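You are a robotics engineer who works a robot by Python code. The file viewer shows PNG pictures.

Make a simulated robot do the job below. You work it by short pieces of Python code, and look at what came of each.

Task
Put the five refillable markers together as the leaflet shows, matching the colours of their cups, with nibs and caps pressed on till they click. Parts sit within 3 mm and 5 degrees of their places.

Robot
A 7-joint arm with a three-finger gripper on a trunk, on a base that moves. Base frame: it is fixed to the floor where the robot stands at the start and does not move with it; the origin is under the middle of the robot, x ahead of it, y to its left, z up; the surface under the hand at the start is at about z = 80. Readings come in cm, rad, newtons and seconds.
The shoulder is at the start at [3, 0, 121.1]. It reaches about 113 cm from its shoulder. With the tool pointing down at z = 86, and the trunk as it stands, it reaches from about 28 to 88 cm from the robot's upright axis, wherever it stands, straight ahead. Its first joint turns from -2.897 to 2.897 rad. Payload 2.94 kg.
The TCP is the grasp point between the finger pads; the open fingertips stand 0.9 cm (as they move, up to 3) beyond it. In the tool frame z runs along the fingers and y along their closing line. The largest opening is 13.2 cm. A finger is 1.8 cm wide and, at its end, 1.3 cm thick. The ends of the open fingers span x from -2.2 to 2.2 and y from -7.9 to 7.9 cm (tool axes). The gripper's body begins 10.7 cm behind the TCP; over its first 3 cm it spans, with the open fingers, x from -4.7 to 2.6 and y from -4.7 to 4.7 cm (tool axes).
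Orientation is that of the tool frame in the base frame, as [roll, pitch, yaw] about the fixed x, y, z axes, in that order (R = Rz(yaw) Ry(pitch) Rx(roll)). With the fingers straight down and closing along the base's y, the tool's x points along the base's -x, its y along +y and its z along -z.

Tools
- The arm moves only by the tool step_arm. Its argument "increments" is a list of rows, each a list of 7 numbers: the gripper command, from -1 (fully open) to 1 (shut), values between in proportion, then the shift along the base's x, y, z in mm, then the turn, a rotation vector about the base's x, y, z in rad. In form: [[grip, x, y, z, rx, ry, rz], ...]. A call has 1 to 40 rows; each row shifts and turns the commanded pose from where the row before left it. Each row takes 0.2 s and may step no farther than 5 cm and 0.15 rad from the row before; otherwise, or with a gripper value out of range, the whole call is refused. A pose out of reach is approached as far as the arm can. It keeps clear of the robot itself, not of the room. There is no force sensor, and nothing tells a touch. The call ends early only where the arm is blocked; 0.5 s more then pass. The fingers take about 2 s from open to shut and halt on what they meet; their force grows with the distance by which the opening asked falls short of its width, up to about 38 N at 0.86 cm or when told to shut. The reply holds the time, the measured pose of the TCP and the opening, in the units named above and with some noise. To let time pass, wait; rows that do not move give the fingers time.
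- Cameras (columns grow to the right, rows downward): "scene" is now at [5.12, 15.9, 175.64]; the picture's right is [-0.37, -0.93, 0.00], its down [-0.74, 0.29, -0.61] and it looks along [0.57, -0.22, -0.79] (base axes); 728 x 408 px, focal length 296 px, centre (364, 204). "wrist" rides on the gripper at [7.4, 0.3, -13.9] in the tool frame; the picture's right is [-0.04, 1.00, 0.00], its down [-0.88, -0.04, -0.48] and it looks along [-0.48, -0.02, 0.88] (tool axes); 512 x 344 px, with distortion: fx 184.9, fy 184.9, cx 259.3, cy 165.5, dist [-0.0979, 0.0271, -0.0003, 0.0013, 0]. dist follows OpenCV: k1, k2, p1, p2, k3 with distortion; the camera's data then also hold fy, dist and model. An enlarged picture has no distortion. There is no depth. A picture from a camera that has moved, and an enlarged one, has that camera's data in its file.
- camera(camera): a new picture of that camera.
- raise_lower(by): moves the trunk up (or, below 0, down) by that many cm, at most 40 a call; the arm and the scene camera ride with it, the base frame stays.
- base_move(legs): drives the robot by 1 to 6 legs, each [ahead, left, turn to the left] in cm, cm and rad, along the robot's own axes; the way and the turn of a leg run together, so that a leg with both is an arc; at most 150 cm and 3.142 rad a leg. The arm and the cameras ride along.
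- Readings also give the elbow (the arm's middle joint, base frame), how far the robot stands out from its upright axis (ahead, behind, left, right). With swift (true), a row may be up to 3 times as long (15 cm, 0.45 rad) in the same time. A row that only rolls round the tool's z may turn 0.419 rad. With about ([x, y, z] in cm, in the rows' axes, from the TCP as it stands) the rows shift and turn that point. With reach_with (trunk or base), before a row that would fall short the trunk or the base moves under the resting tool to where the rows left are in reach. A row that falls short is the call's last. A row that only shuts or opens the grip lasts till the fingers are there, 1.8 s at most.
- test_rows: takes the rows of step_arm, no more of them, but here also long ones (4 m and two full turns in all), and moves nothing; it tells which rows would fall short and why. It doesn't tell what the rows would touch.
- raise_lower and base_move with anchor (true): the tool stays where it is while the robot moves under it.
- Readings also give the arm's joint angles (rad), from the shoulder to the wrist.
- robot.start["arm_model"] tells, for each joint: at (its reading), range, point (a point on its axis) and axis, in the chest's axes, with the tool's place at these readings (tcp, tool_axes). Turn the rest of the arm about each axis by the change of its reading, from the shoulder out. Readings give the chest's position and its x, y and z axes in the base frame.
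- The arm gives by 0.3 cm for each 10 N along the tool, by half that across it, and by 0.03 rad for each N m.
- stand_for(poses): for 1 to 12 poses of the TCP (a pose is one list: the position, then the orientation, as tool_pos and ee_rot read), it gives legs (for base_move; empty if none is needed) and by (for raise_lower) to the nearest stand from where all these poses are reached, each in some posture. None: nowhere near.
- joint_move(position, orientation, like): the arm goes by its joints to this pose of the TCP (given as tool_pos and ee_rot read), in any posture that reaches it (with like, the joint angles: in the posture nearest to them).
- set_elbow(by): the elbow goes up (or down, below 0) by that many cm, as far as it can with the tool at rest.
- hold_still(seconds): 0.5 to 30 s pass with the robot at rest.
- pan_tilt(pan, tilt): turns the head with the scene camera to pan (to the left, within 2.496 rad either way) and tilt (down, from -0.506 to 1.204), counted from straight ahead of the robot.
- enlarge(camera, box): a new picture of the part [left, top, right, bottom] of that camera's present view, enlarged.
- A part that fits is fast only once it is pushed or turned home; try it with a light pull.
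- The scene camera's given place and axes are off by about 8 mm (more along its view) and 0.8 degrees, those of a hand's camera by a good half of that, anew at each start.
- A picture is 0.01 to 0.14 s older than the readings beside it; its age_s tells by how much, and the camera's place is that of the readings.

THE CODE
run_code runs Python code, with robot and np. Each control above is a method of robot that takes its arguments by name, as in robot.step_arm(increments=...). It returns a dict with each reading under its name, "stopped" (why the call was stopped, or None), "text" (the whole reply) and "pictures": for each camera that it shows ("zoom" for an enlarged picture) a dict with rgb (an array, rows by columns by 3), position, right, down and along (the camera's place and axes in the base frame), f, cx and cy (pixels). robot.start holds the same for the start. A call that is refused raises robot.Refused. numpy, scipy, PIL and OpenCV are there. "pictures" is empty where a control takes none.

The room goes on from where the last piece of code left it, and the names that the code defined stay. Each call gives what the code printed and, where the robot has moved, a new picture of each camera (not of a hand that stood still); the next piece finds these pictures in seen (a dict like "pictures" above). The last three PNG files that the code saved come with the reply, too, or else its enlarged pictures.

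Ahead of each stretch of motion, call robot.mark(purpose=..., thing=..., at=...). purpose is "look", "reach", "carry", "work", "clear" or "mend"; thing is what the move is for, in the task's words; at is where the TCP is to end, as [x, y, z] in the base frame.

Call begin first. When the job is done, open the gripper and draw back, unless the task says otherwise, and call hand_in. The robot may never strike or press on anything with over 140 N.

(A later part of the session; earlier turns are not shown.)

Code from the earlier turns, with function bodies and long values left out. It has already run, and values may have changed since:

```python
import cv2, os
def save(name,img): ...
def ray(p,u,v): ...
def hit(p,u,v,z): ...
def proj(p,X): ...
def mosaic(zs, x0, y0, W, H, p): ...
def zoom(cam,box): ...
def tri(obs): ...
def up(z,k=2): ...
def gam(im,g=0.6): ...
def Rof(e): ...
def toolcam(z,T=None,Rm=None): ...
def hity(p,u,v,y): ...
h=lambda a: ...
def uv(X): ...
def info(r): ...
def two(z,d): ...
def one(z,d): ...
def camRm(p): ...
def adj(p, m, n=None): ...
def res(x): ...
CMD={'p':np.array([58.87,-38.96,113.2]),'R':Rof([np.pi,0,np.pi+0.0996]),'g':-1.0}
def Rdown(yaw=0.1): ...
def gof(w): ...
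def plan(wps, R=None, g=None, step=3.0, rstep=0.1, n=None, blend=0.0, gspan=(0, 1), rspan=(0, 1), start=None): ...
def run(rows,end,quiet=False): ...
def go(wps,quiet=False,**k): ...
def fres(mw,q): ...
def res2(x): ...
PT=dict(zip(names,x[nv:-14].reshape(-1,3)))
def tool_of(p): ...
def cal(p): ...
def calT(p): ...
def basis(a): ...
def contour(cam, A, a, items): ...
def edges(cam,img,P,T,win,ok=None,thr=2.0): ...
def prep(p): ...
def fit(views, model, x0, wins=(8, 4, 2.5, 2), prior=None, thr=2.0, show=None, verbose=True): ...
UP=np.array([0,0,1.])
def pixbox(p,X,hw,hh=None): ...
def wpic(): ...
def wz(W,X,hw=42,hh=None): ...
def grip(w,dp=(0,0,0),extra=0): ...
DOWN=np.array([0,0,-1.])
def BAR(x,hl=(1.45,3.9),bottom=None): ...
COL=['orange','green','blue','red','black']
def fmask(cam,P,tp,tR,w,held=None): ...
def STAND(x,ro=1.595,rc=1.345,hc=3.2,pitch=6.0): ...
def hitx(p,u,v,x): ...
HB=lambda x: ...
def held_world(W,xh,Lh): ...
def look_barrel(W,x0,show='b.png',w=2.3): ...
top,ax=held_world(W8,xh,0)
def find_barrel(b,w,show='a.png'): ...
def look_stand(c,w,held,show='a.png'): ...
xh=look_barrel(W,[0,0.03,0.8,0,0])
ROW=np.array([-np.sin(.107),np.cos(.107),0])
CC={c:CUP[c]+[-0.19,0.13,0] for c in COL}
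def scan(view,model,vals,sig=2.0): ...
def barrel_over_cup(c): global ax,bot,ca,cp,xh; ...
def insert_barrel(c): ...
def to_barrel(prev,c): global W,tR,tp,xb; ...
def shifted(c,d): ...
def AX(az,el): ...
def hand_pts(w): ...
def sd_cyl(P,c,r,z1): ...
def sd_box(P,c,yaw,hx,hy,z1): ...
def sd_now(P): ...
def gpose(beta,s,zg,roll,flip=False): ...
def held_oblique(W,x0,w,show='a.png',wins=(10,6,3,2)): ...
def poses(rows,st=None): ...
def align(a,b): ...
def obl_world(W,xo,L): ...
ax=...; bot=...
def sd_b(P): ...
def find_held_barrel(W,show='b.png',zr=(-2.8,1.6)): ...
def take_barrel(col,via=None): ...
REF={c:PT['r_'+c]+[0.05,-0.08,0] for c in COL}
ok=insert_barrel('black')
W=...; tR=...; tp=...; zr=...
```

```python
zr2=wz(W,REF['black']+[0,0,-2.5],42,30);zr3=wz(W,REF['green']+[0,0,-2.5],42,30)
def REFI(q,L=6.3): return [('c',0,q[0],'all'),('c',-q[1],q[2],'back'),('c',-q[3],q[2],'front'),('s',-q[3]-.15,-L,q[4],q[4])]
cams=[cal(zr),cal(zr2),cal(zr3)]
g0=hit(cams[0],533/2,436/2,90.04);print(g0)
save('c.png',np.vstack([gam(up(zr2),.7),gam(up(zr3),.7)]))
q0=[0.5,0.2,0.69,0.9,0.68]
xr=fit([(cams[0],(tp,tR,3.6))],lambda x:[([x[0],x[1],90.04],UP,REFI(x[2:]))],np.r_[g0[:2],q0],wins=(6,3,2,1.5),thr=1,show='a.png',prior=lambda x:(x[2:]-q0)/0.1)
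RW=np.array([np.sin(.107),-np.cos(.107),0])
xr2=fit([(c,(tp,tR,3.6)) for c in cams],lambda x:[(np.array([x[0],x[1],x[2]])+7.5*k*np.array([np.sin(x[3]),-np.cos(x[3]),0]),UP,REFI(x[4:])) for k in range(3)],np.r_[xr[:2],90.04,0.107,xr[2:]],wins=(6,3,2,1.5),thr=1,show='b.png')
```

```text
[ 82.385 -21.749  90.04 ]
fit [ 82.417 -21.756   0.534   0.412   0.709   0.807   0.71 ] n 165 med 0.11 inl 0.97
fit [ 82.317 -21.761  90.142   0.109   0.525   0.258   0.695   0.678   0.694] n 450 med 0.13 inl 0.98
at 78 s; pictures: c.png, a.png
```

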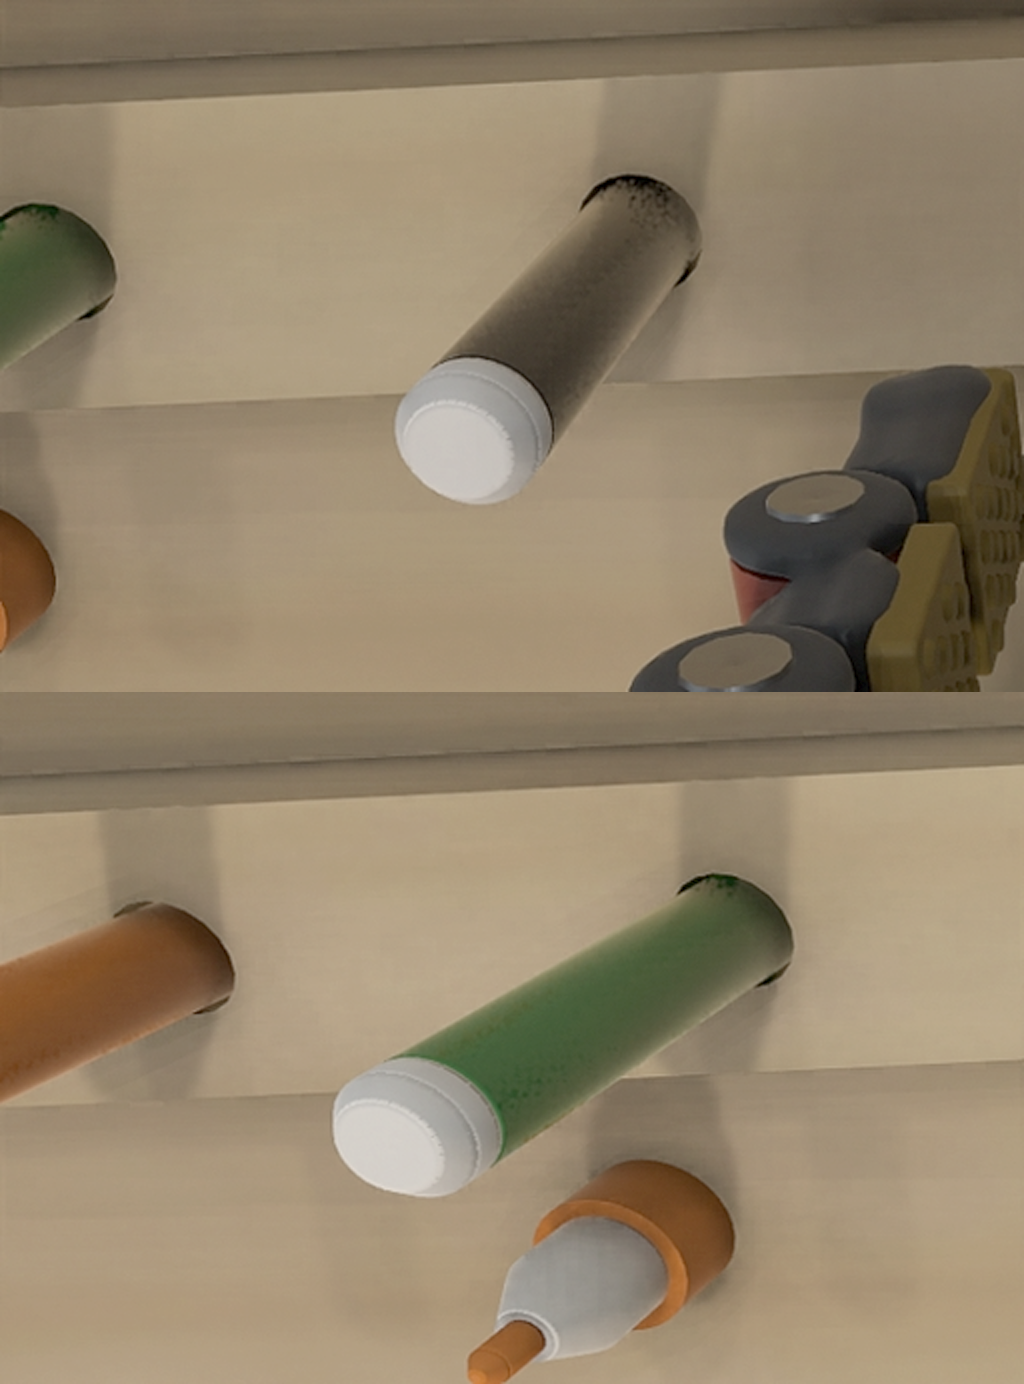

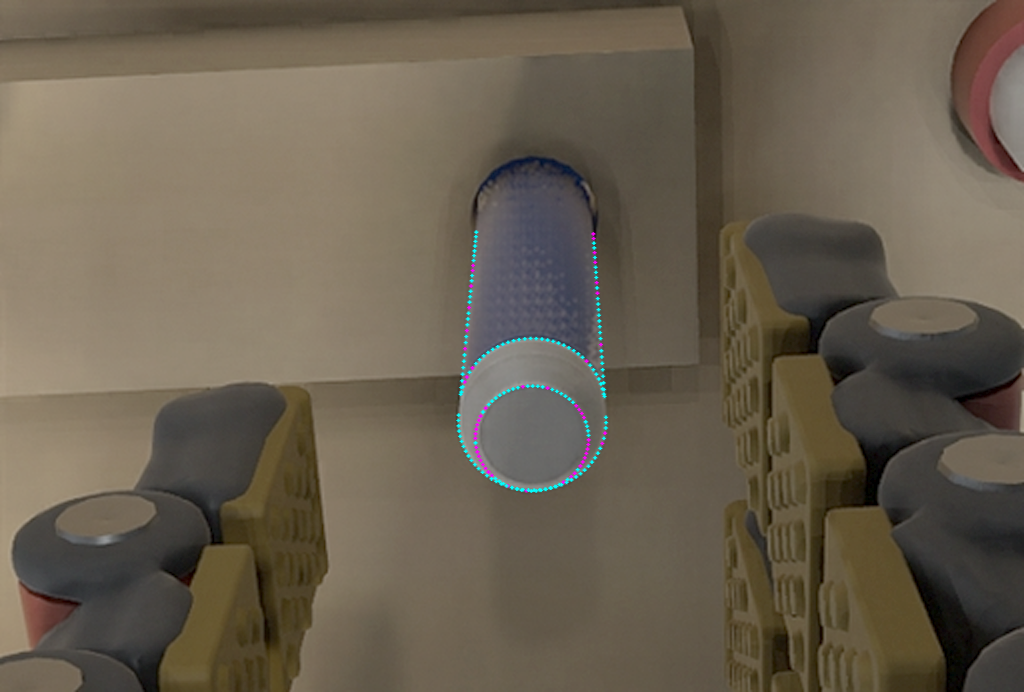

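```python
def REFI(q,L=6.3): return [('c',0,q[0],'all'),('c',-q[1],q[2],'all'),('c',-q[3],q[2],'front'),('s',-q[3]-.15,-L,q[2],q[2])]
xr2=fit([(c,(tp,tR,3.6)) for c in cams],lambda x:[(np.array([x[0],x[1],x[2]])+7.5*k*np.array([np.sin(x[3]),-np.cos(x[3]),0]),UP,REFI(x[4:])) for k in range(3)],np.r_[82.32,-21.76,90.17,0.109,0.5,0.38,0.7,0.72],wins=(2,1.5,1.5),thr=1,show='a.png')
QR=xr2[4:]
```

```text
fit [ 82.324 -21.76   90.178   0.108   0.499   0.316   0.699   0.713] n 434 med 0.16 inl 0.91
at 78 s; pictures: none, as the robot has not moved
```

```python
QR=np.array([0.5,0.33,0.70,0.72]);LR=9.1
def find_refill(b,w,show='a.png'):
    W=wpic();tp,tR=tool_of(W);z=wz(W,b+[0,0,-2],42,30);v=[(cal(z),(tp,tR,w))]
    x0=fit(v,lambda x:[([x[0],x[1],b[2]],UP,REFI(QR)[1:])],b[:2],wins=(20,12,6),verbose=False,thr=1)
    x=fit(v,lambda x:[(x[:3],UP,REFI(QR))],[x0[0],x0[1],b[2]],show=show,thr=1,wins=(4,2,1.5),prior=lambda x:[(x[2]-b[2])/0.1])
    print('in tool',tR.T@(x[:3]-tp));return W,x,tp,tR
def find_held_refill(W,z0,show='b.png',bottom=False):
    tp,tR=tool_of(W);z=wz(W,tp+tR@[0,0,2.0],40,32);v=[(calT(z),(np.zeros(3),np.eye(3),1.55))]
    IT=REFI(QR,8.6 if bottom else 6.3)
    z1=scan(v[0],lambda t:[([0,0.05,t],DOWN,IT[:3])],np.arange(z0-1.5,z0+1.5,0.04))
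    if bottom: return fit(v,lambda x:[(x[:3],[x[3],x[4],-1],IT+[('c',-x[5],0.7,'front')])],[0,0.05,z1,0,0,8.9],show=show,thr=0.7,wins=(6,4,3,2,1.5),prior=lambda x:[(x[2]-z1)/0.1,(x[3]+0.003)/0.002])
    return fit(v,lambda x:[(x[:3],[x[3],x[4],-1],IT)],[0,0.05,z1,0,0],show=show,thr=0.7,wins=(6,4,3,2,1.5),prior=lambda x:[(x[2]-z1)/0.1,(x[3]+0.003)/0.005])
REF={c:PT['r_'+c]+[0.05,0,0.08] for c in COL}
W,xb,tp,tR=find_refill(REF['blue'],3.6)
def grab_refill(col):
    global x1,x2
    d=np.array([xb[0]+0.03,xb[1],xb[2]-1.1])-tp-0.04*ROW
    go([CMD['p']+[d[0],d[1],-1.2],CMD['p']+d],blend=1,step=2.2,g=gof(2.8),gspan=(0,.5))
    r=grip(0.7)
    x1=find_held_refill(wpic(),-1.1,show='b.png')
    assert 1.1<r['opening']<1.5 and abs(x1[0])<0.2
    c=CC[col]+[0.12,0,0]
    robot.mark(purpose='carry',thing=col+' refill',at=[c[0],c[1],94.1])
    go([CMD['p']+[0,0,1.3]],n=2)
    x2=find_held_refill(wpic(),-1.1,show='c.png')
    assert np.linalg.norm(x2[:3]-x1[:3])<0.12
grab_refill('blue')
```

```text
fit [ 82.331 -21.76   90.17 ] n 194 med 0.14 inl 0.99
in tool [-0.09   0.092  3.966]
t 79.9 cmd [ 82.345 -21.693  89.234] err [-0.025 -0.157 -0.154] rot [-0.004  0.005  0.002] open 2.79 stopped None
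t 80.9 cmd [ 82.345 -21.693  89.234] err [-0.015 -0.117 -0.124] rot [-0.004  0.005  0.002] open 1.3 stopped None
fit [-0.08   0.043 -0.943 -0.003 -0.002] n 130 med 0.18 inl 0.92
t 81.7 cmd [ 82.345 -21.693  90.534] err [ 0.165 -0.197 -0.084] rot [-0.004  0.005  0.002] open 1.23 stopped None
fit [-0.071  0.035 -0.961 -0.003 -0.005] n 128 med 0.22 inl 0.92
at 82 s; pictures: scene, wrist, a.png, b.png, c.png
```

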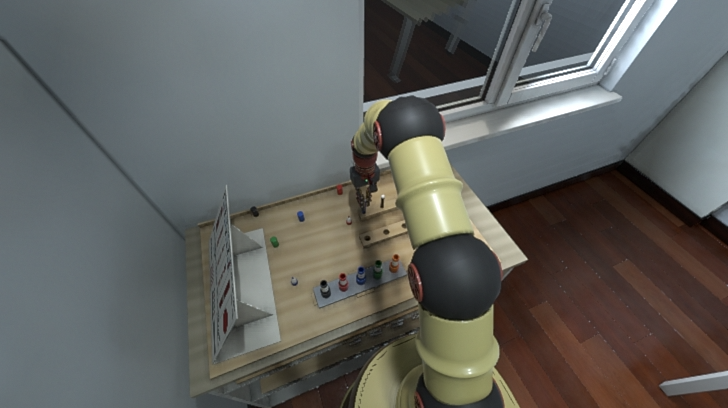

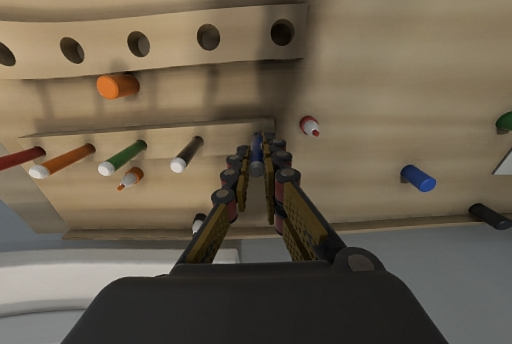

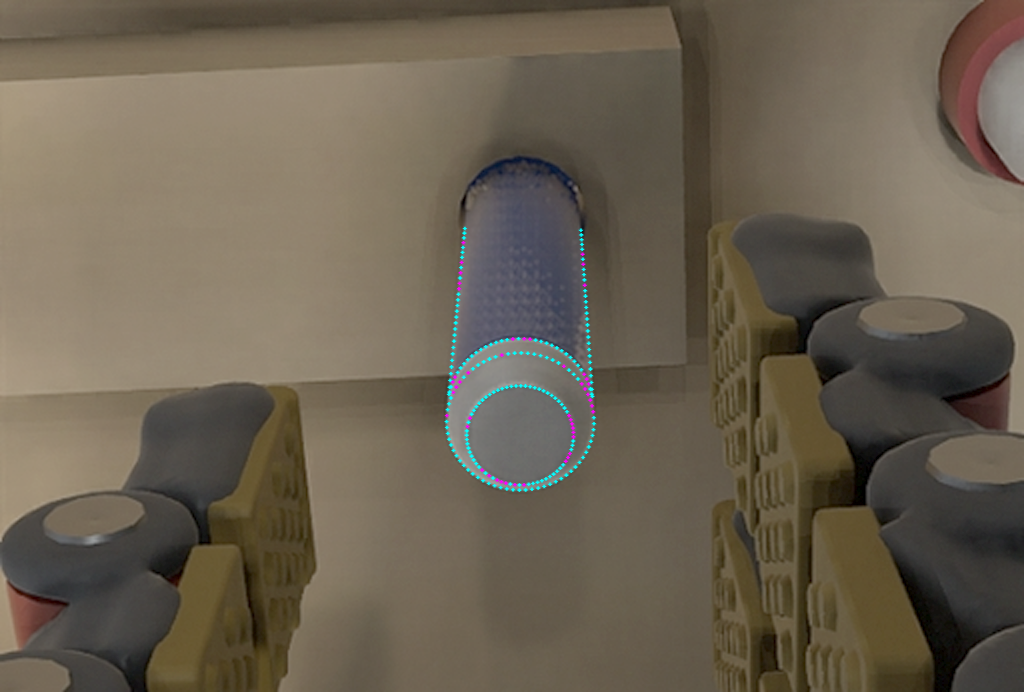

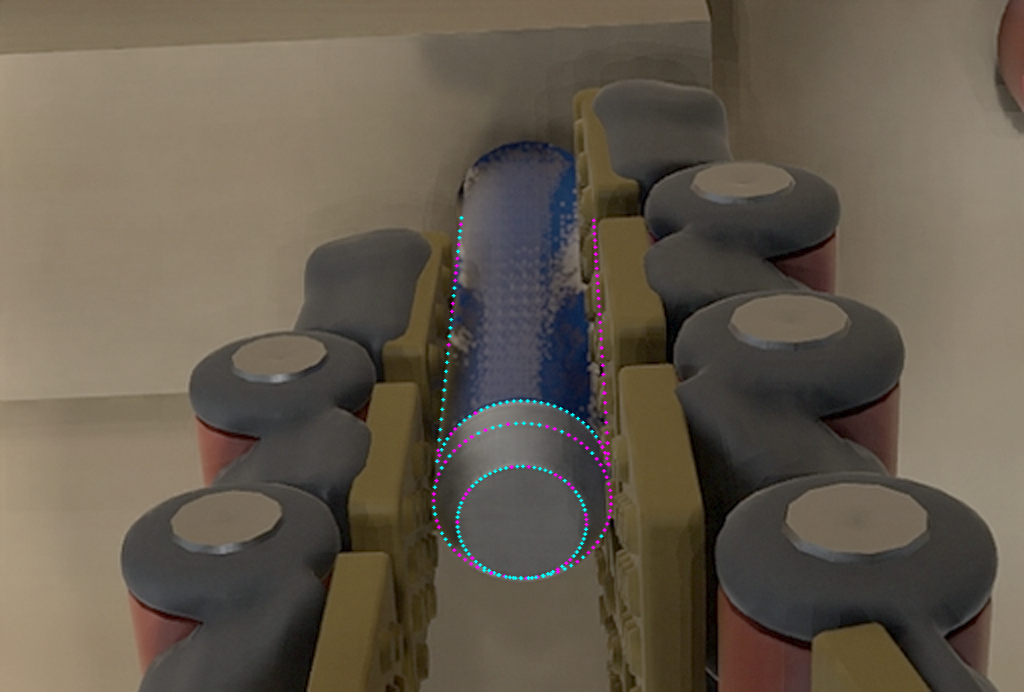

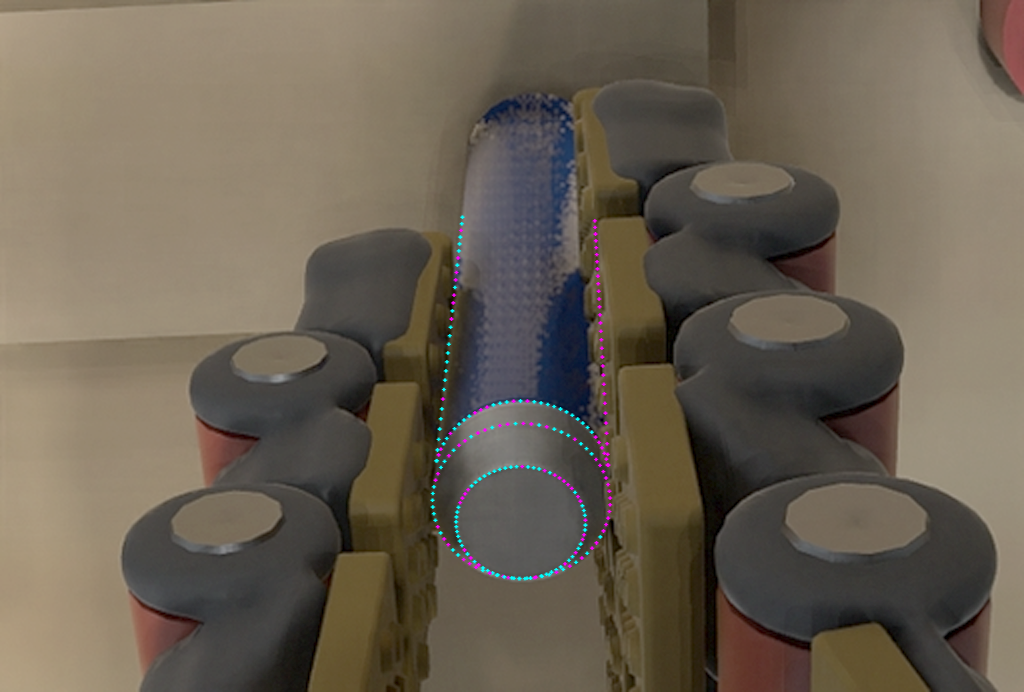

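```python
def find_held_refill(W,z0,show='b.png',bottom=False):
    tp,tR=tool_of(W);z=wz(W,tp+tR@[0,0,2.0],40,32);v=[(calT(z),(np.zeros(3),np.eye(3),1.55))]
    IT=REFI(QR,8.6 if bottom else 6.3)
    z1=scan(v[0],lambda t:[([0,0.05,t],DOWN,IT[:3])],np.arange(z0-1.5,z0+1.5,0.04))
    pr=lambda x:[(x[0]-0.0)/0.005,(x[3]+0.003)/0.001]
    if bottom: return fit(v,lambda x:[(x[:3],[x[3],x[4],-1],IT+[('c',-x[5],0.7,'front')])],[0,0.05,z1,0,0,8.85],show=show,thr=0.7,wins=(6,4,3,2,1.5),prior=pr)
    return fit(v,lambda x:[(x[:3],[x[3],x[4],-1],IT)],[0,0.05,z1,0,0],show=show,thr=0.7,wins=(6,4,3,2,1.5),prior=pr)
BIT=[('c',0,1.1,'all'),('c',-.137,.766,'all'),('c',0,.908,'all'),('c',-1.315,1.1,'front'),('c',-3.913,1.1,'front'),('s',-0.3,-4.8,1.1,1.1)]
def look_target(col,w,held,items=BIT,show='a.png'):
    # the stand, then the barrel in its cup, in one wrist picture
    W,xs,cp,ca=look_stand(col,w,held,show=None);tp,tR=tool_of(W)
    z=wz(W,cp+[0,0,4.3],40,28);v=[(cal(z),(tp,tR,w,held))];foot=cp-3.19*ca
    M=lambda x:[(cp+5.31*ca+[x[0],x[1],0],ca+[x[2],x[3],0],items)]
    x=fit(v,M,[0,0,0,0],wins=(8,4,2,1.5),thr=0.8,show=show,prior=lambda x:x[2:]/0.004)
    A,a,_=M(x)[0];return W,A,a/np.linalg.norm(a)
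def carry_refill(col):
    c=CC[col]+[0.12,0,0];p=CMD['p'].copy()
    go([[p[0],p[1],99.5],[c[0],c[1],101.3],[c[0],c[1],99.6]],blend=2.5,step=3.5)
def refill_over(col):
    global W,top,ta,xh,bot,ax
    W,top,ta=look_target(col,1.3,(0.8,-1.1,8.0))
    xh=find_held_refill(W,-1.1,bottom=True);bot,ax=held_world(W,xh,LR);print('bottom-top',bot-top,'tilt',ax-ta)
carry_refill('blue');refill_over('blue')
```

```text
t 85.6 cmd [ 56.31 -13.37  99.6 ] err [ 0.1  -0.06 -0.03] rot [-0.004  0.005  0.002] open 1.23 stopped None
fit [ 56.238 -13.459  85.472   0.      0.002   0.109] n 897 med 0.13 inl 0.99
fit [ 0.    -0.067  0.004  0.002] n 181 med 0.14 inl 0.98
fit [-0.001  0.051 -1.065 -0.003 -0.006  8.757] n 156 med 0.35 inl 0.96
bottom-top [-0.043  0.1    0.869] tilt [ 0.003 -0.006 -0.   ]
at 86 s; pictures: scene, wrist, a.png, b.png
```

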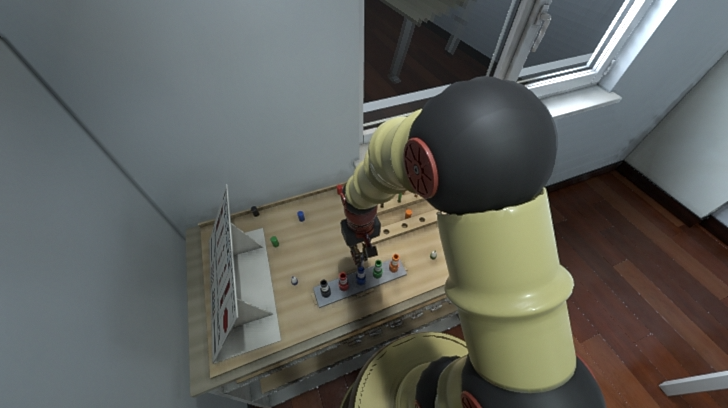

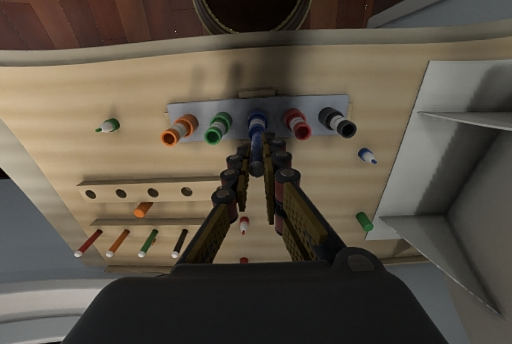

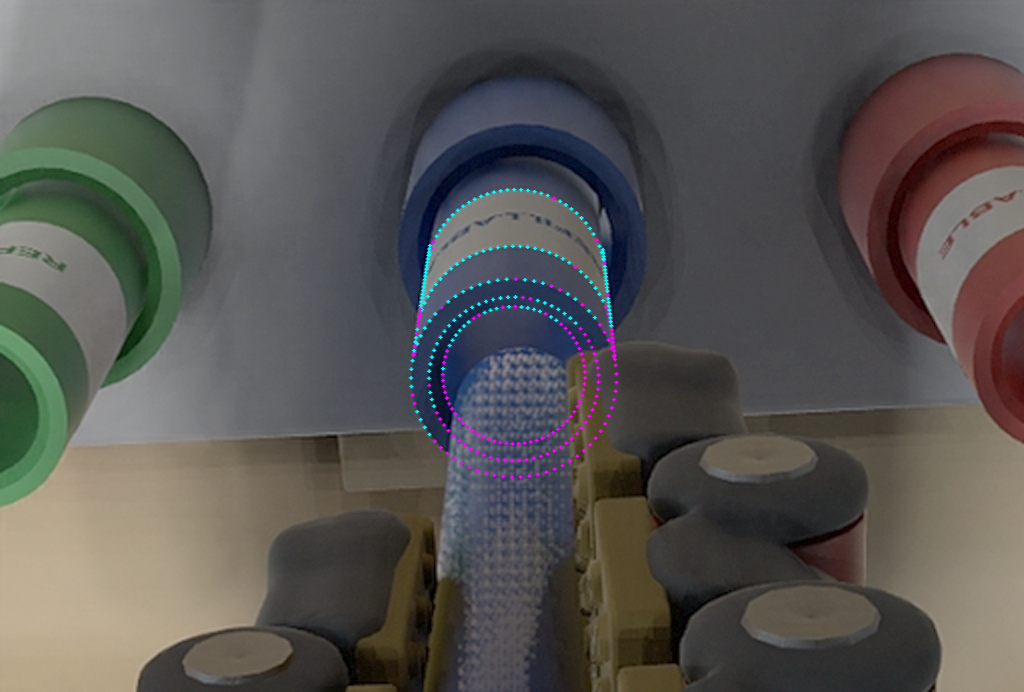

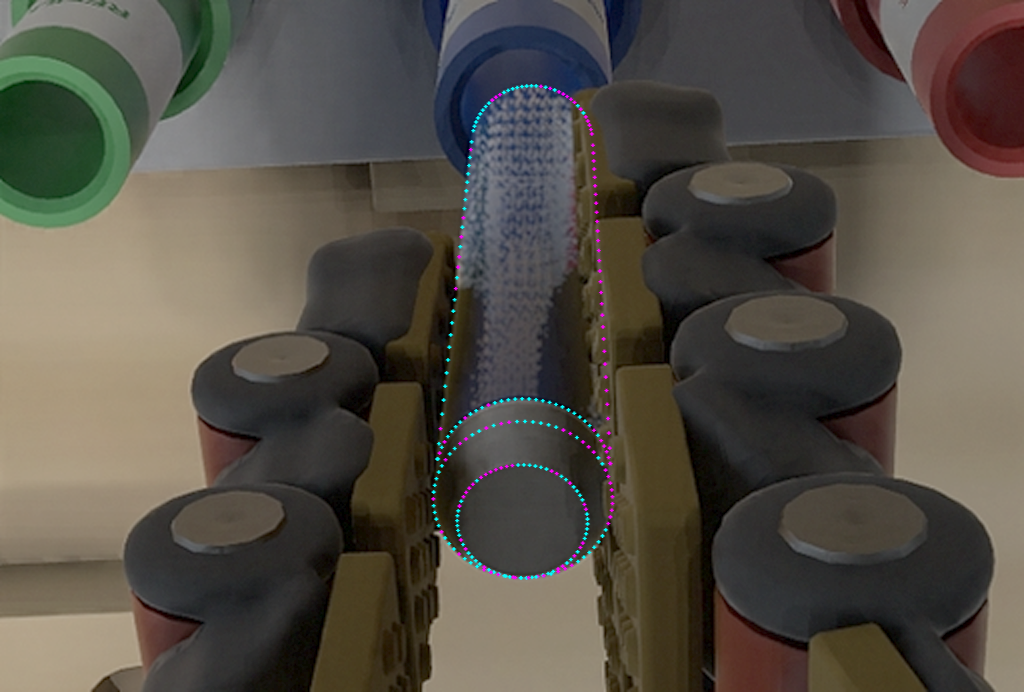

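```python
def insert_refill(col):
    tp,tR=tool_of(W);p=CMD['p'].copy()
    d=top-bot;h1=max(0,-d[2]-0.35);dz=top[2]+3.3-tp[2]
    dl=d[:2]-0.5*4.8*(ax-ta)[:2]
    rows,e=plan([p+[d[0],d[1],-h1]],n=2);rows2,e=plan([p+[dl[0],dl[1],dz]],n=5,start=e)
    r=run(rows+rows2,e)
    W2,top2,ta2=look_target(col,1.3,(0.8,-1.1,8.0),show=None)
    x=find_held_refill(W2,-1.1);b2,a2=held_world(W2,x,LR);print('bottom-top',b2-top2,'tilt',a2-ta2)
    return (b2-top2)[2]<-4.3
def release_refill(col):
    robot.mark(purpose='clear',thing=col+' refill',at=list(CMD['p']+[0,0,2]))
    r=run([[gof(3.0),0,0,0,0,0,0]],{'g':gof(3.0)})
    W,top,ta=look_target(col,3.0,None,items=[BIT[0]]+BIT[3:],show=None);tp,tR=tool_of(W)
    z=wz(W,top+[0,0,-.5],40,28);v=(cal(z),(tp,tR,3.0))
    h0=scan(v,lambda t:[(top+t*ta,ta,REFI(QR)[:3])],np.arange(-0.5,4.5,0.05))
    x=fit([v],lambda x:[(top+x,ta,REFI(QR)[:3])],h0*ta,wins=(5,3,2),show='a.png',thr=0.8,prior=lambda x:x[:2]/0.03)
    print(col,'refill top above the rim',x);return x[2]<1.3
if insert_refill('blue'): release_refill('blue')
```

```text
t 87.5 cmd [ 56.345 -13.457  93.997] err [ 0.045 -0.193  0.073] rot [-0.004  0.005  0.002] open 1.23 stopped None
fit [ 56.207 -13.379  85.501   0.001   0.002   0.108] n 831 med 0.12 inl 0.97
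fit [ 0.01  -0.088  0.003  0.   ] n 77 med 0.14 inl 0.99
fit [-0.065  0.046 -0.943 -0.003 -0.005] n 129 med 0.21 inl 0.95
bottom-top [ 0.012 -0.035 -4.83 ] tilt [ 0.003 -0.003 -0.   ]
t 88.5 cmd [ 56.345 -13.457  93.997] err [ 0.045 -0.243  0.023] rot [-0.003  0.008  0.002] open 3.03 stopped None
fit [ 56.418 -13.516  85.427   0.002   0.002   0.107] n 903 med 0.12 inl 0.97
fit [-0.015 -0.031  0.003  0.001] n 174 med 0.2 inl 0.97
fit [-0.042 -0.06   1.218] n 150 med 0.22 inl 0.96
blue refill top above the rim [-0.042 -0.06   1.218]
at 89 s; pictures: scene, wrist, b.png, a.png
```

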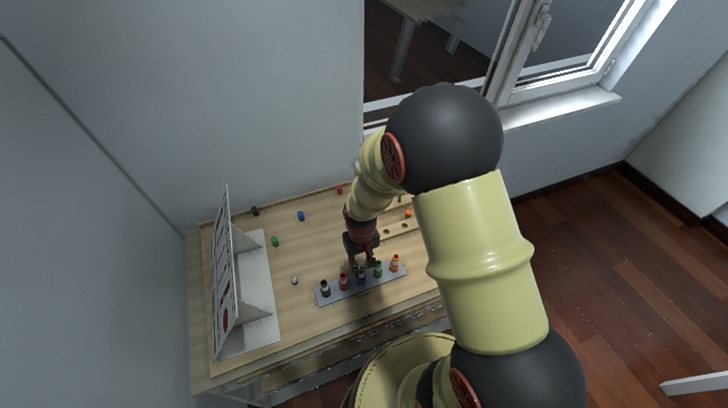

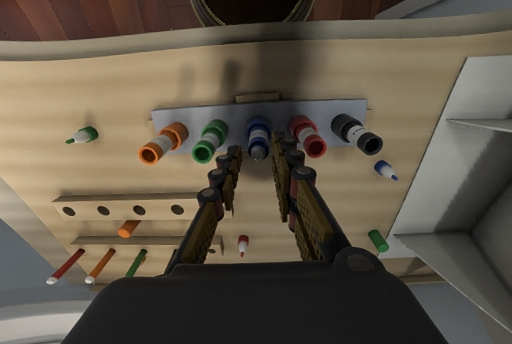

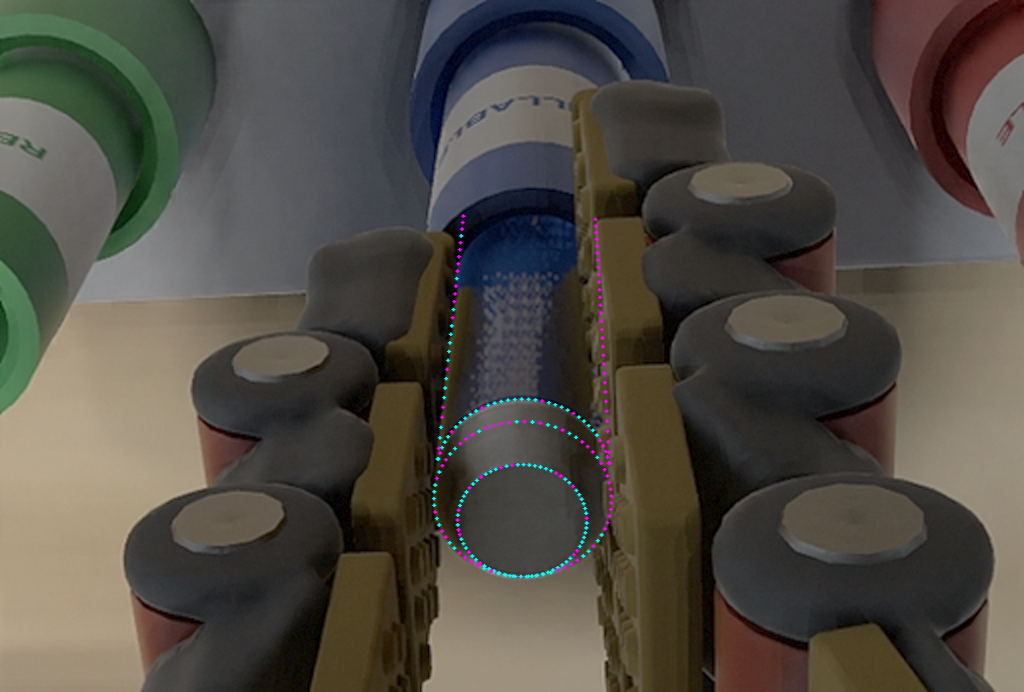

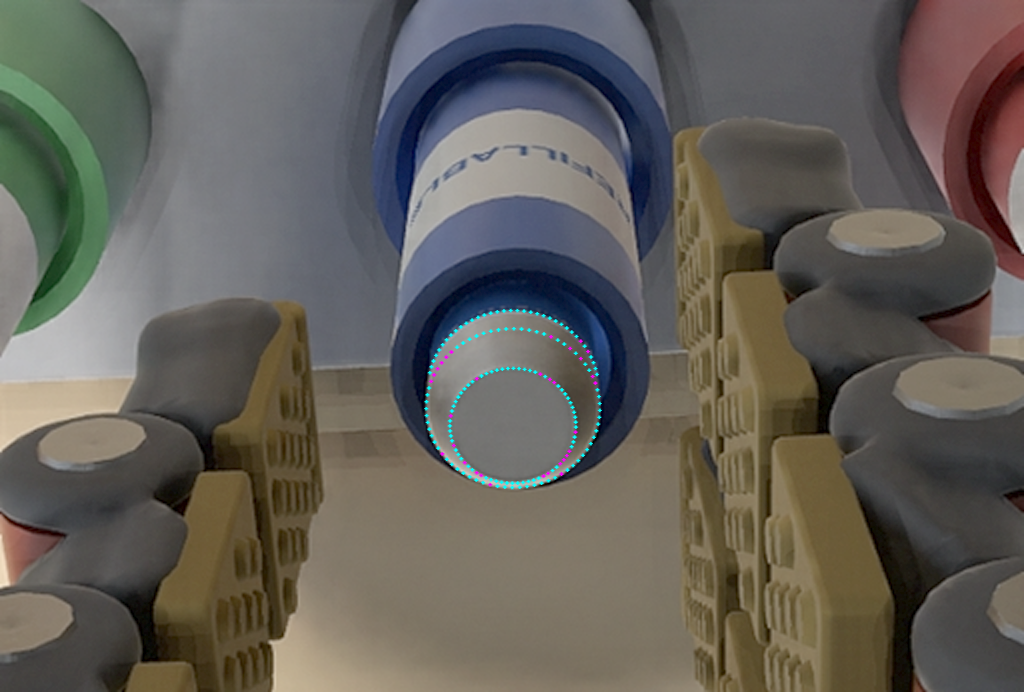

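```python
def to_refill(col):
    global W,xb,tp,tR
    b=REF[col];p=CMD['p'].copy()
    robot.mark(purpose='reach',thing=col+' refill',at=[b[0],b[1],89.0])
    go([[p[0],p[1],97.8],[b[0]-.02,b[1]+.14,97.0],[b[0]-.02,b[1]+.14,94.4]],blend=2.2,step=3.5)
    W,xb,tp,tR=find_refill(b,3.0)
def grab_refill(col):
    global x1,x2
    d=np.array([xb[0]+0.03,xb[1],xb[2]-1.1])-tp-0.04*ROW
    assert np.hypot(d[0],d[1])<0.6
    go([CMD['p']+[d[0],d[1],-1.2],CMD['p']+d],blend=1,step=2.2)
    r=grip(0.7)
    x1=find_held_refill(wpic(),-1.1,show=None)
    assert 1.1<r['opening']<1.5 and abs(x1[0])<0.2 and abs(x1[2]+1.1)<0.4
    c=CC[col]+[0.12,0,0]
    robot.mark(purpose='carry',thing=col+' refill',at=[c[0],c[1],94.1])
to_refill('black');grab_refill('black');carry_refill('black');refill_over('black')
```

```text
t 92.3 cmd [ 83.114 -29.099  94.4  ] err [ 0.066 -0.041 -0.08 ] rot [-0.003  0.004  0.003] open 3.03 stopped None
fit [ 83.215 -29.264  90.097] n 158 med 0.25 inl 0.99
in tool [-0.051  0.014  4.341]
t 93.6 cmd [ 83.193 -29.128  88.958] err [ 0.177 -0.272 -0.068] rot [-0.003  0.006  0.003] open 3.03 stopped None
t 94.7 cmd [ 83.193 -29.128  88.958] err [ 0.067 -0.142 -0.118] rot [-0.001  0.006  0.003] open 1.34 stopped None
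fit [ 0.084 -0.001 -1.364 -0.003 -0.012] n 139 med 0.24 inl 0.94
t 99.3 cmd [55.028 -1.439 99.6  ] err [ 0.032 -0.121 -0.17 ] rot [-0.003  0.006  0.003] open 1.34 stopped None
fit [ 56.321 -13.522  85.453  -0.002   0.002   0.108] n 843 med 0.12 inl 0.98
fit [-0.04  -0.001  0.004  0.001] n 174 med 0.13 inl 0.98
fit [ 0.037  0.005 -1.269 -0.003 -0.007  8.948] n 162 med 0.21 inl 0.96
bottom-top [-0.086  0.04   1.003] tilt [ 0.    -0.005 -0.   ]
at 99 s; pictures: scene, wrist, a.png, b.png
```

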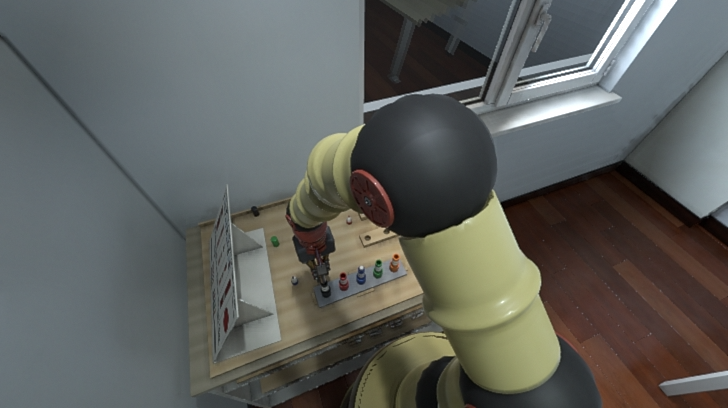

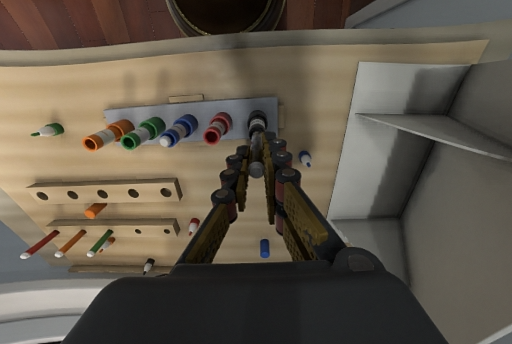

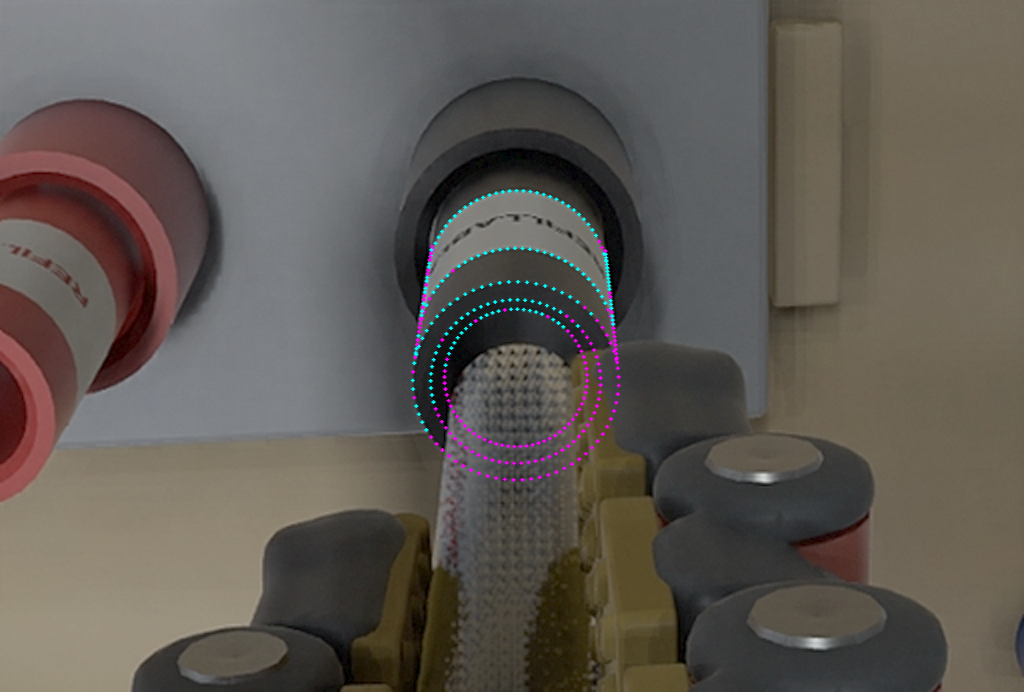

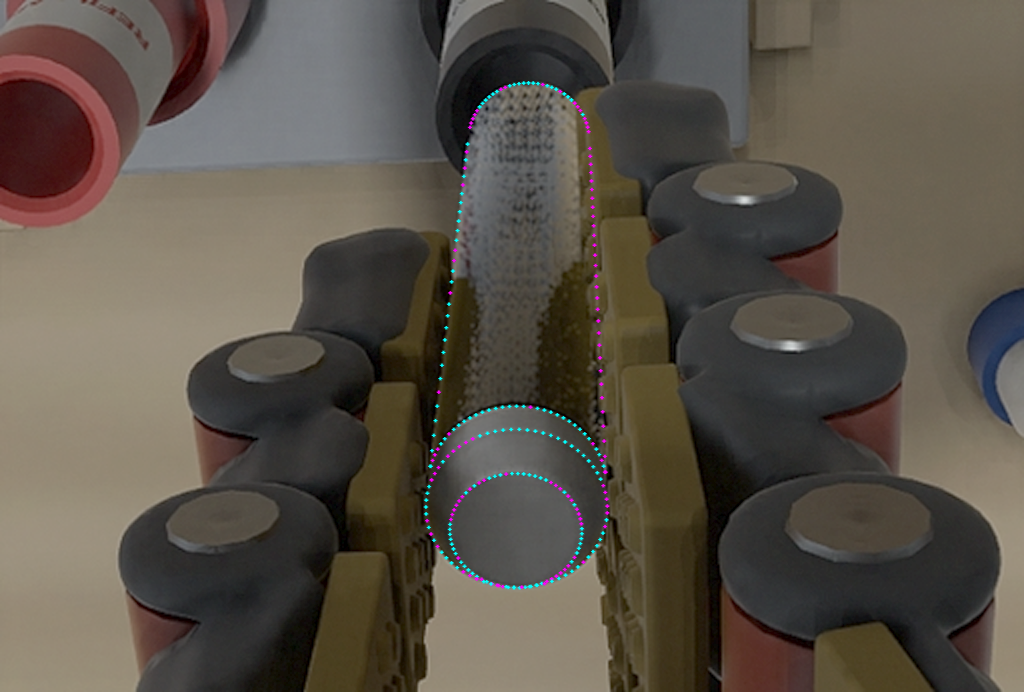

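```python
def fixfoot():
    global bot,ax
    x=xh.copy();x[3]-=(x[5]-8.77)*0.3/9;bot,ax=held_world(W,x,LR);print('bottom-top',bot-top)
    return np.hypot(*(bot-top)[:2])<0.5 and 0.5<(bot-top)[2]<1.6 and abs(xh[5]-8.8)<0.5
assert fixfoot()
assert insert_refill('black') and release_refill('black')
os.replace('a.png','c.png')
to_refill('green');grab_refill('green');carry_refill('green');refill_over('green')
```

```text
bottom-top [-0.14   0.034  1.004]
t 101.2 cmd [55.154 -1.461 94.066] err [ 0.106 -0.219 -0.066] rot [-0.003  0.006  0.003] open 1.34 stopped None
fit [ 56.334 -13.504  85.479  -0.001   0.002   0.108] n 761 med 0.13 inl 0.99
fit [-0.021 -0.037  0.004 -0.   ] n 91 med 0.13 inl 0.97
fit [ 0.048  0.008 -1.288 -0.003 -0.007] n 144 med 0.22 inl 0.97
bottom-top [ 0.044 -0.062 -4.546] tilt [ 0.    -0.004 -0.   ]
t 102.9 cmd [55.154 -1.461 94.066] err [ 0.146 -0.109 -0.086] rot [-0.005  0.005  0.003] open 3.02 stopped None
fit [ 56.347 -13.57   85.457  -0.      0.002   0.108] n 828 med 0.14 inl 0.97
fit [-0.035 -0.01   0.003 -0.001] n 163 med 0.16 inl 0.98
fit [ 0.044 -0.077  1.212] n 151 med 0.21 inl 0.96
black refill top above the rim [ 0.044 -0.077  1.212]
t 107.6 cmd [ 83.89 -36.52  94.4 ] err [ 0.15 -0.13 -0.18] rot [0.001 0.002 0.003] open 3.02 stopped None
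fit [ 83.95  -36.674  89.983] n 186 med 0.28 inl 0.96
in tool [-0.067 -0.033  4.153]
t 108.6 cmd [ 83.989 -36.582  89.147] err [ 0.031 -0.058 -0.127] rot [0.001 0.002 0.003] open 3.02 stopped None
t 109.7 cmd [ 83.989 -36.582  89.147] err [ 0.021 -0.038 -0.117] rot [0.003 0.004 0.003] open 1.34 stopped None
fit [ 0.131  0.021 -1.195 -0.003 -0.004] n 147 med 0.25 inl 0.94
t 114.0 cmd [ 56.951 -19.336  99.6  ] err [ 0.129 -0.104 -0.15 ] rot [0.001 0.004 0.003] open 1.34 stopped None
fit [ 56.259 -13.469  85.327  -0.      0.005   0.107] n 962 med 0.11 inl 0.98
fit [0.069 0.018 0.001 0.002] n 166 med 0.1 inl 0.99
fit [ 0.123  0.023 -1.183 -0.003 -0.003  8.92 ] n 156 med 0.18 inl 0.97
bottom-top [-0.203  0.013  0.925] tilt [ 0.001 -0.005 -0.   ]
at 114 s; pictures: scene, wrist, c.png, a.png, b.png
```

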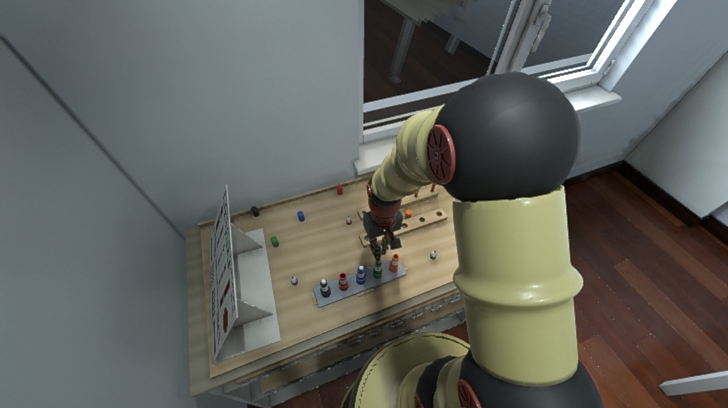

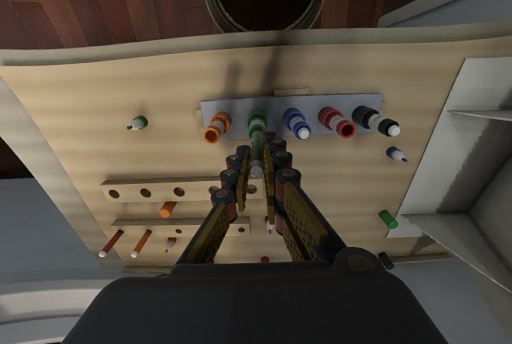

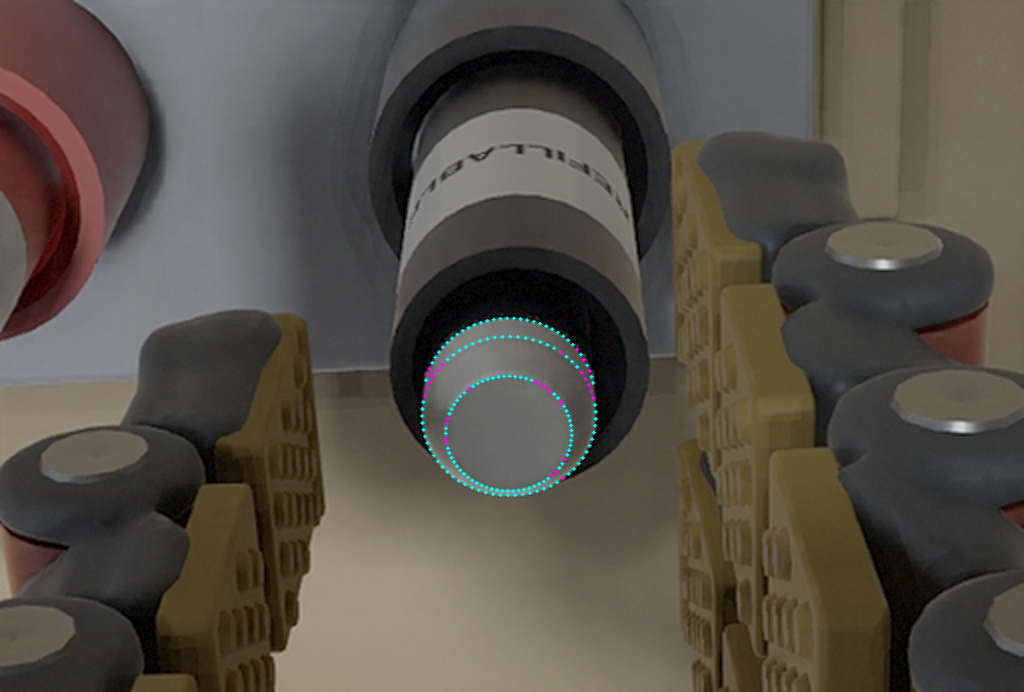

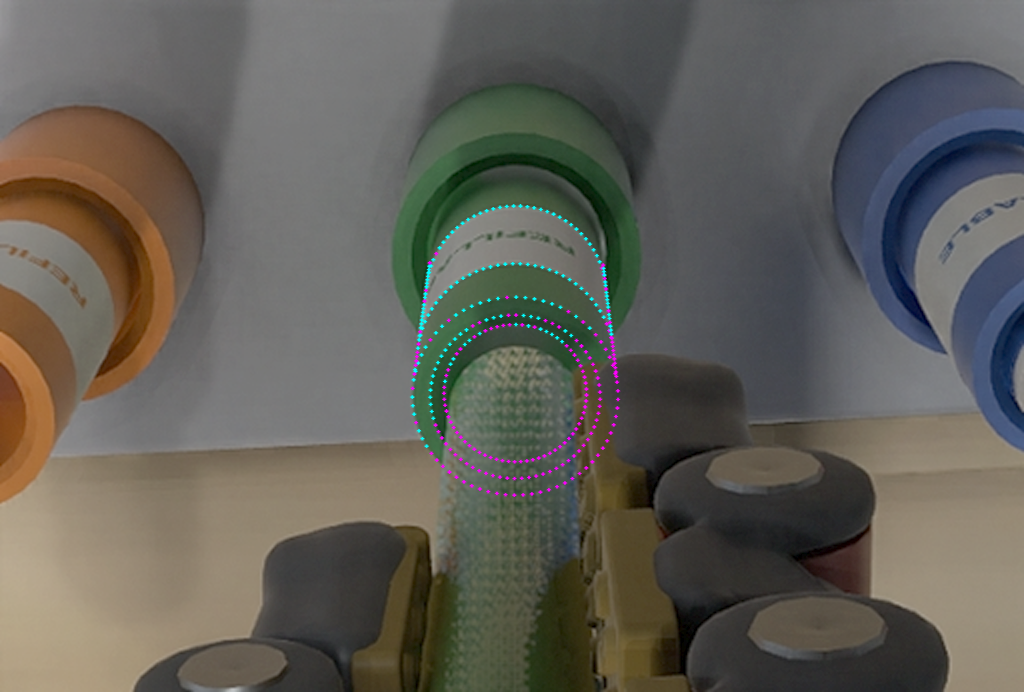

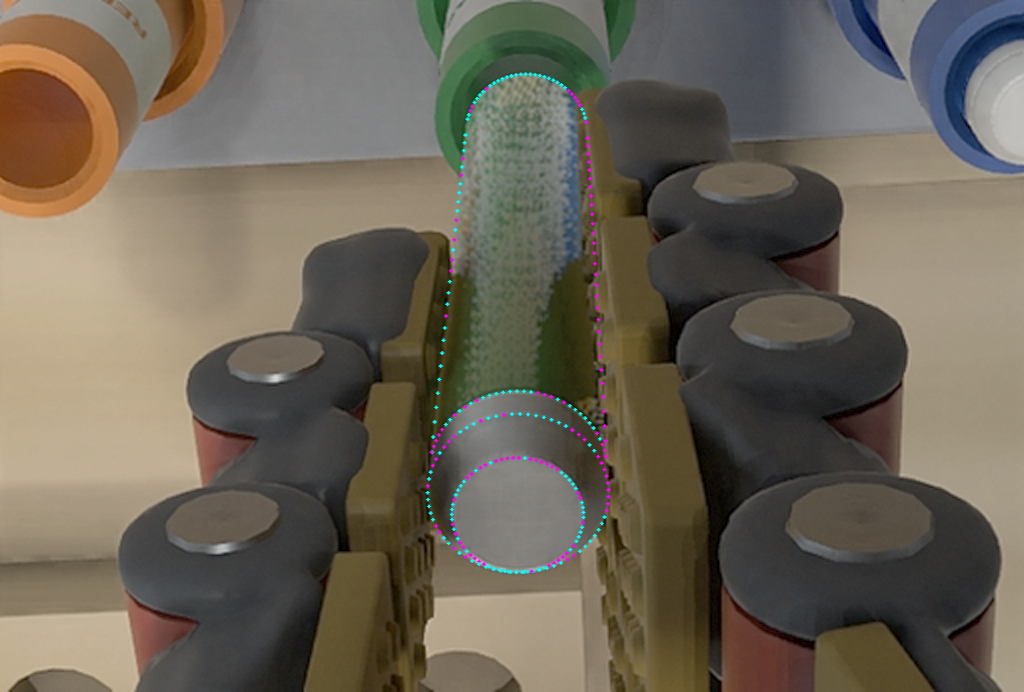

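```python
def grab_refill(col):
    global x1,x2
    d=np.array([xb[0]-0.04,xb[1],xb[2]-1.1])-tp-0.04*ROW
    assert np.hypot(d[0],d[1])<0.6
    go([CMD['p']+[d[0],d[1],-1.2],CMD['p']+d],blend=1,step=2.2)
    r=grip(0.7)
    x1=find_held_refill(wpic(),-1.1,show=None)
    assert 1.1<r['opening']<1.5 and abs(x1[0])<0.25 and abs(x1[2]+1.1)<0.4
    c=CC[col]+[0.12,0,0]
    robot.mark(purpose='carry',thing=col+' refill',at=[c[0],c[1],94.1])
assert fixfoot()
assert insert_refill('green') and release_refill('green')
os.replace('a.png','c.png')
to_refill('orange');grab_refill('orange');carry_refill('orange');refill_over('orange')
```

```text
bottom-top [-0.248  0.008  0.925]
t 115.9 cmd [ 57.186 -19.333  94.058] err [ 0.184 -0.027 -0.048] rot [0.001 0.004 0.003] open 1.34 stopped None
fit [ 56.32  -13.461  85.49    0.      0.002   0.106] n 890 med 0.12 inl 0.98
fit [ 0.034  0.007 -0.026  0.001] n 66 med 0.22 inl 0.92
fit [ 0.129  0.023 -1.191 -0.003 -0.003] n 142 med 0.19 inl 0.96
bottom-top [ 0.113  0.038 -4.603] tilt [ 0.029 -0.005  0.   ]
t 116.7 cmd [ 57.186 -19.333  94.058] err [ 0.234 -0.077 -0.078] rot [-0.001  0.004  0.003] open 3.0 stopped None
fit [ 56.334 -13.556  85.444   0.      0.002   0.106] n 921 med 0.13 inl 0.98
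fit [ 0.023  0.006  0.002 -0.   ] n 163 med 0.17 inl 0.98
fit [ 0.045 -0.086  1.22 ] n 113 med 0.18 inl 0.94
green refill top above the rim [ 0.045 -0.086  1.22 ]
t 120.9 cmd [ 84.65  -43.963  94.4  ] err [ 0.13  -0.127 -0.14 ] rot [0.001 0.004 0.003] open 3.0 stopped None
fit [ 84.759 -44.197  90.083] n 174 med 0.27 inl 1.0
in tool [ 0.007 -0.002  4.085]
t 121.9 cmd [ 84.592 -44.006  89.215] err [-0.082 -0.174 -0.085] rot [0.001 0.004 0.003] open 3.0 stopped None
t 123.1 cmd [ 84.592 -44.006  89.215] err [-0.092 -0.184 -0.045] rot [0.003 0.004 0.003] open 1.3 stopped None
fit [-0.146  0.059 -1.131 -0.003  0.001] n 134 med 0.2 inl 0.95
t 127.4 cmd [ 57.592 -25.301  99.6  ] err [ 0.088 -0.179 -0.32 ] rot [0.    0.005 0.002] open 1.3 stopped None
fit [ 56.354 -13.501  85.395  -0.      0.002   0.107] n 849 med 0.11 inl 0.98
fit [-0.044 -0.039  0.003  0.003] n 171 med 0.09 inl 0.99
fit [-0.172  0.053 -1.079 -0.003  0.002  8.984] n 165 med 0.19 inl 0.92
bottom-top [0.225 0.019 0.775] tilt [ 0.001 -0.001 -0.   ]
at 127 s; pictures: scene, wrist, c.png, a.png, b.png
```

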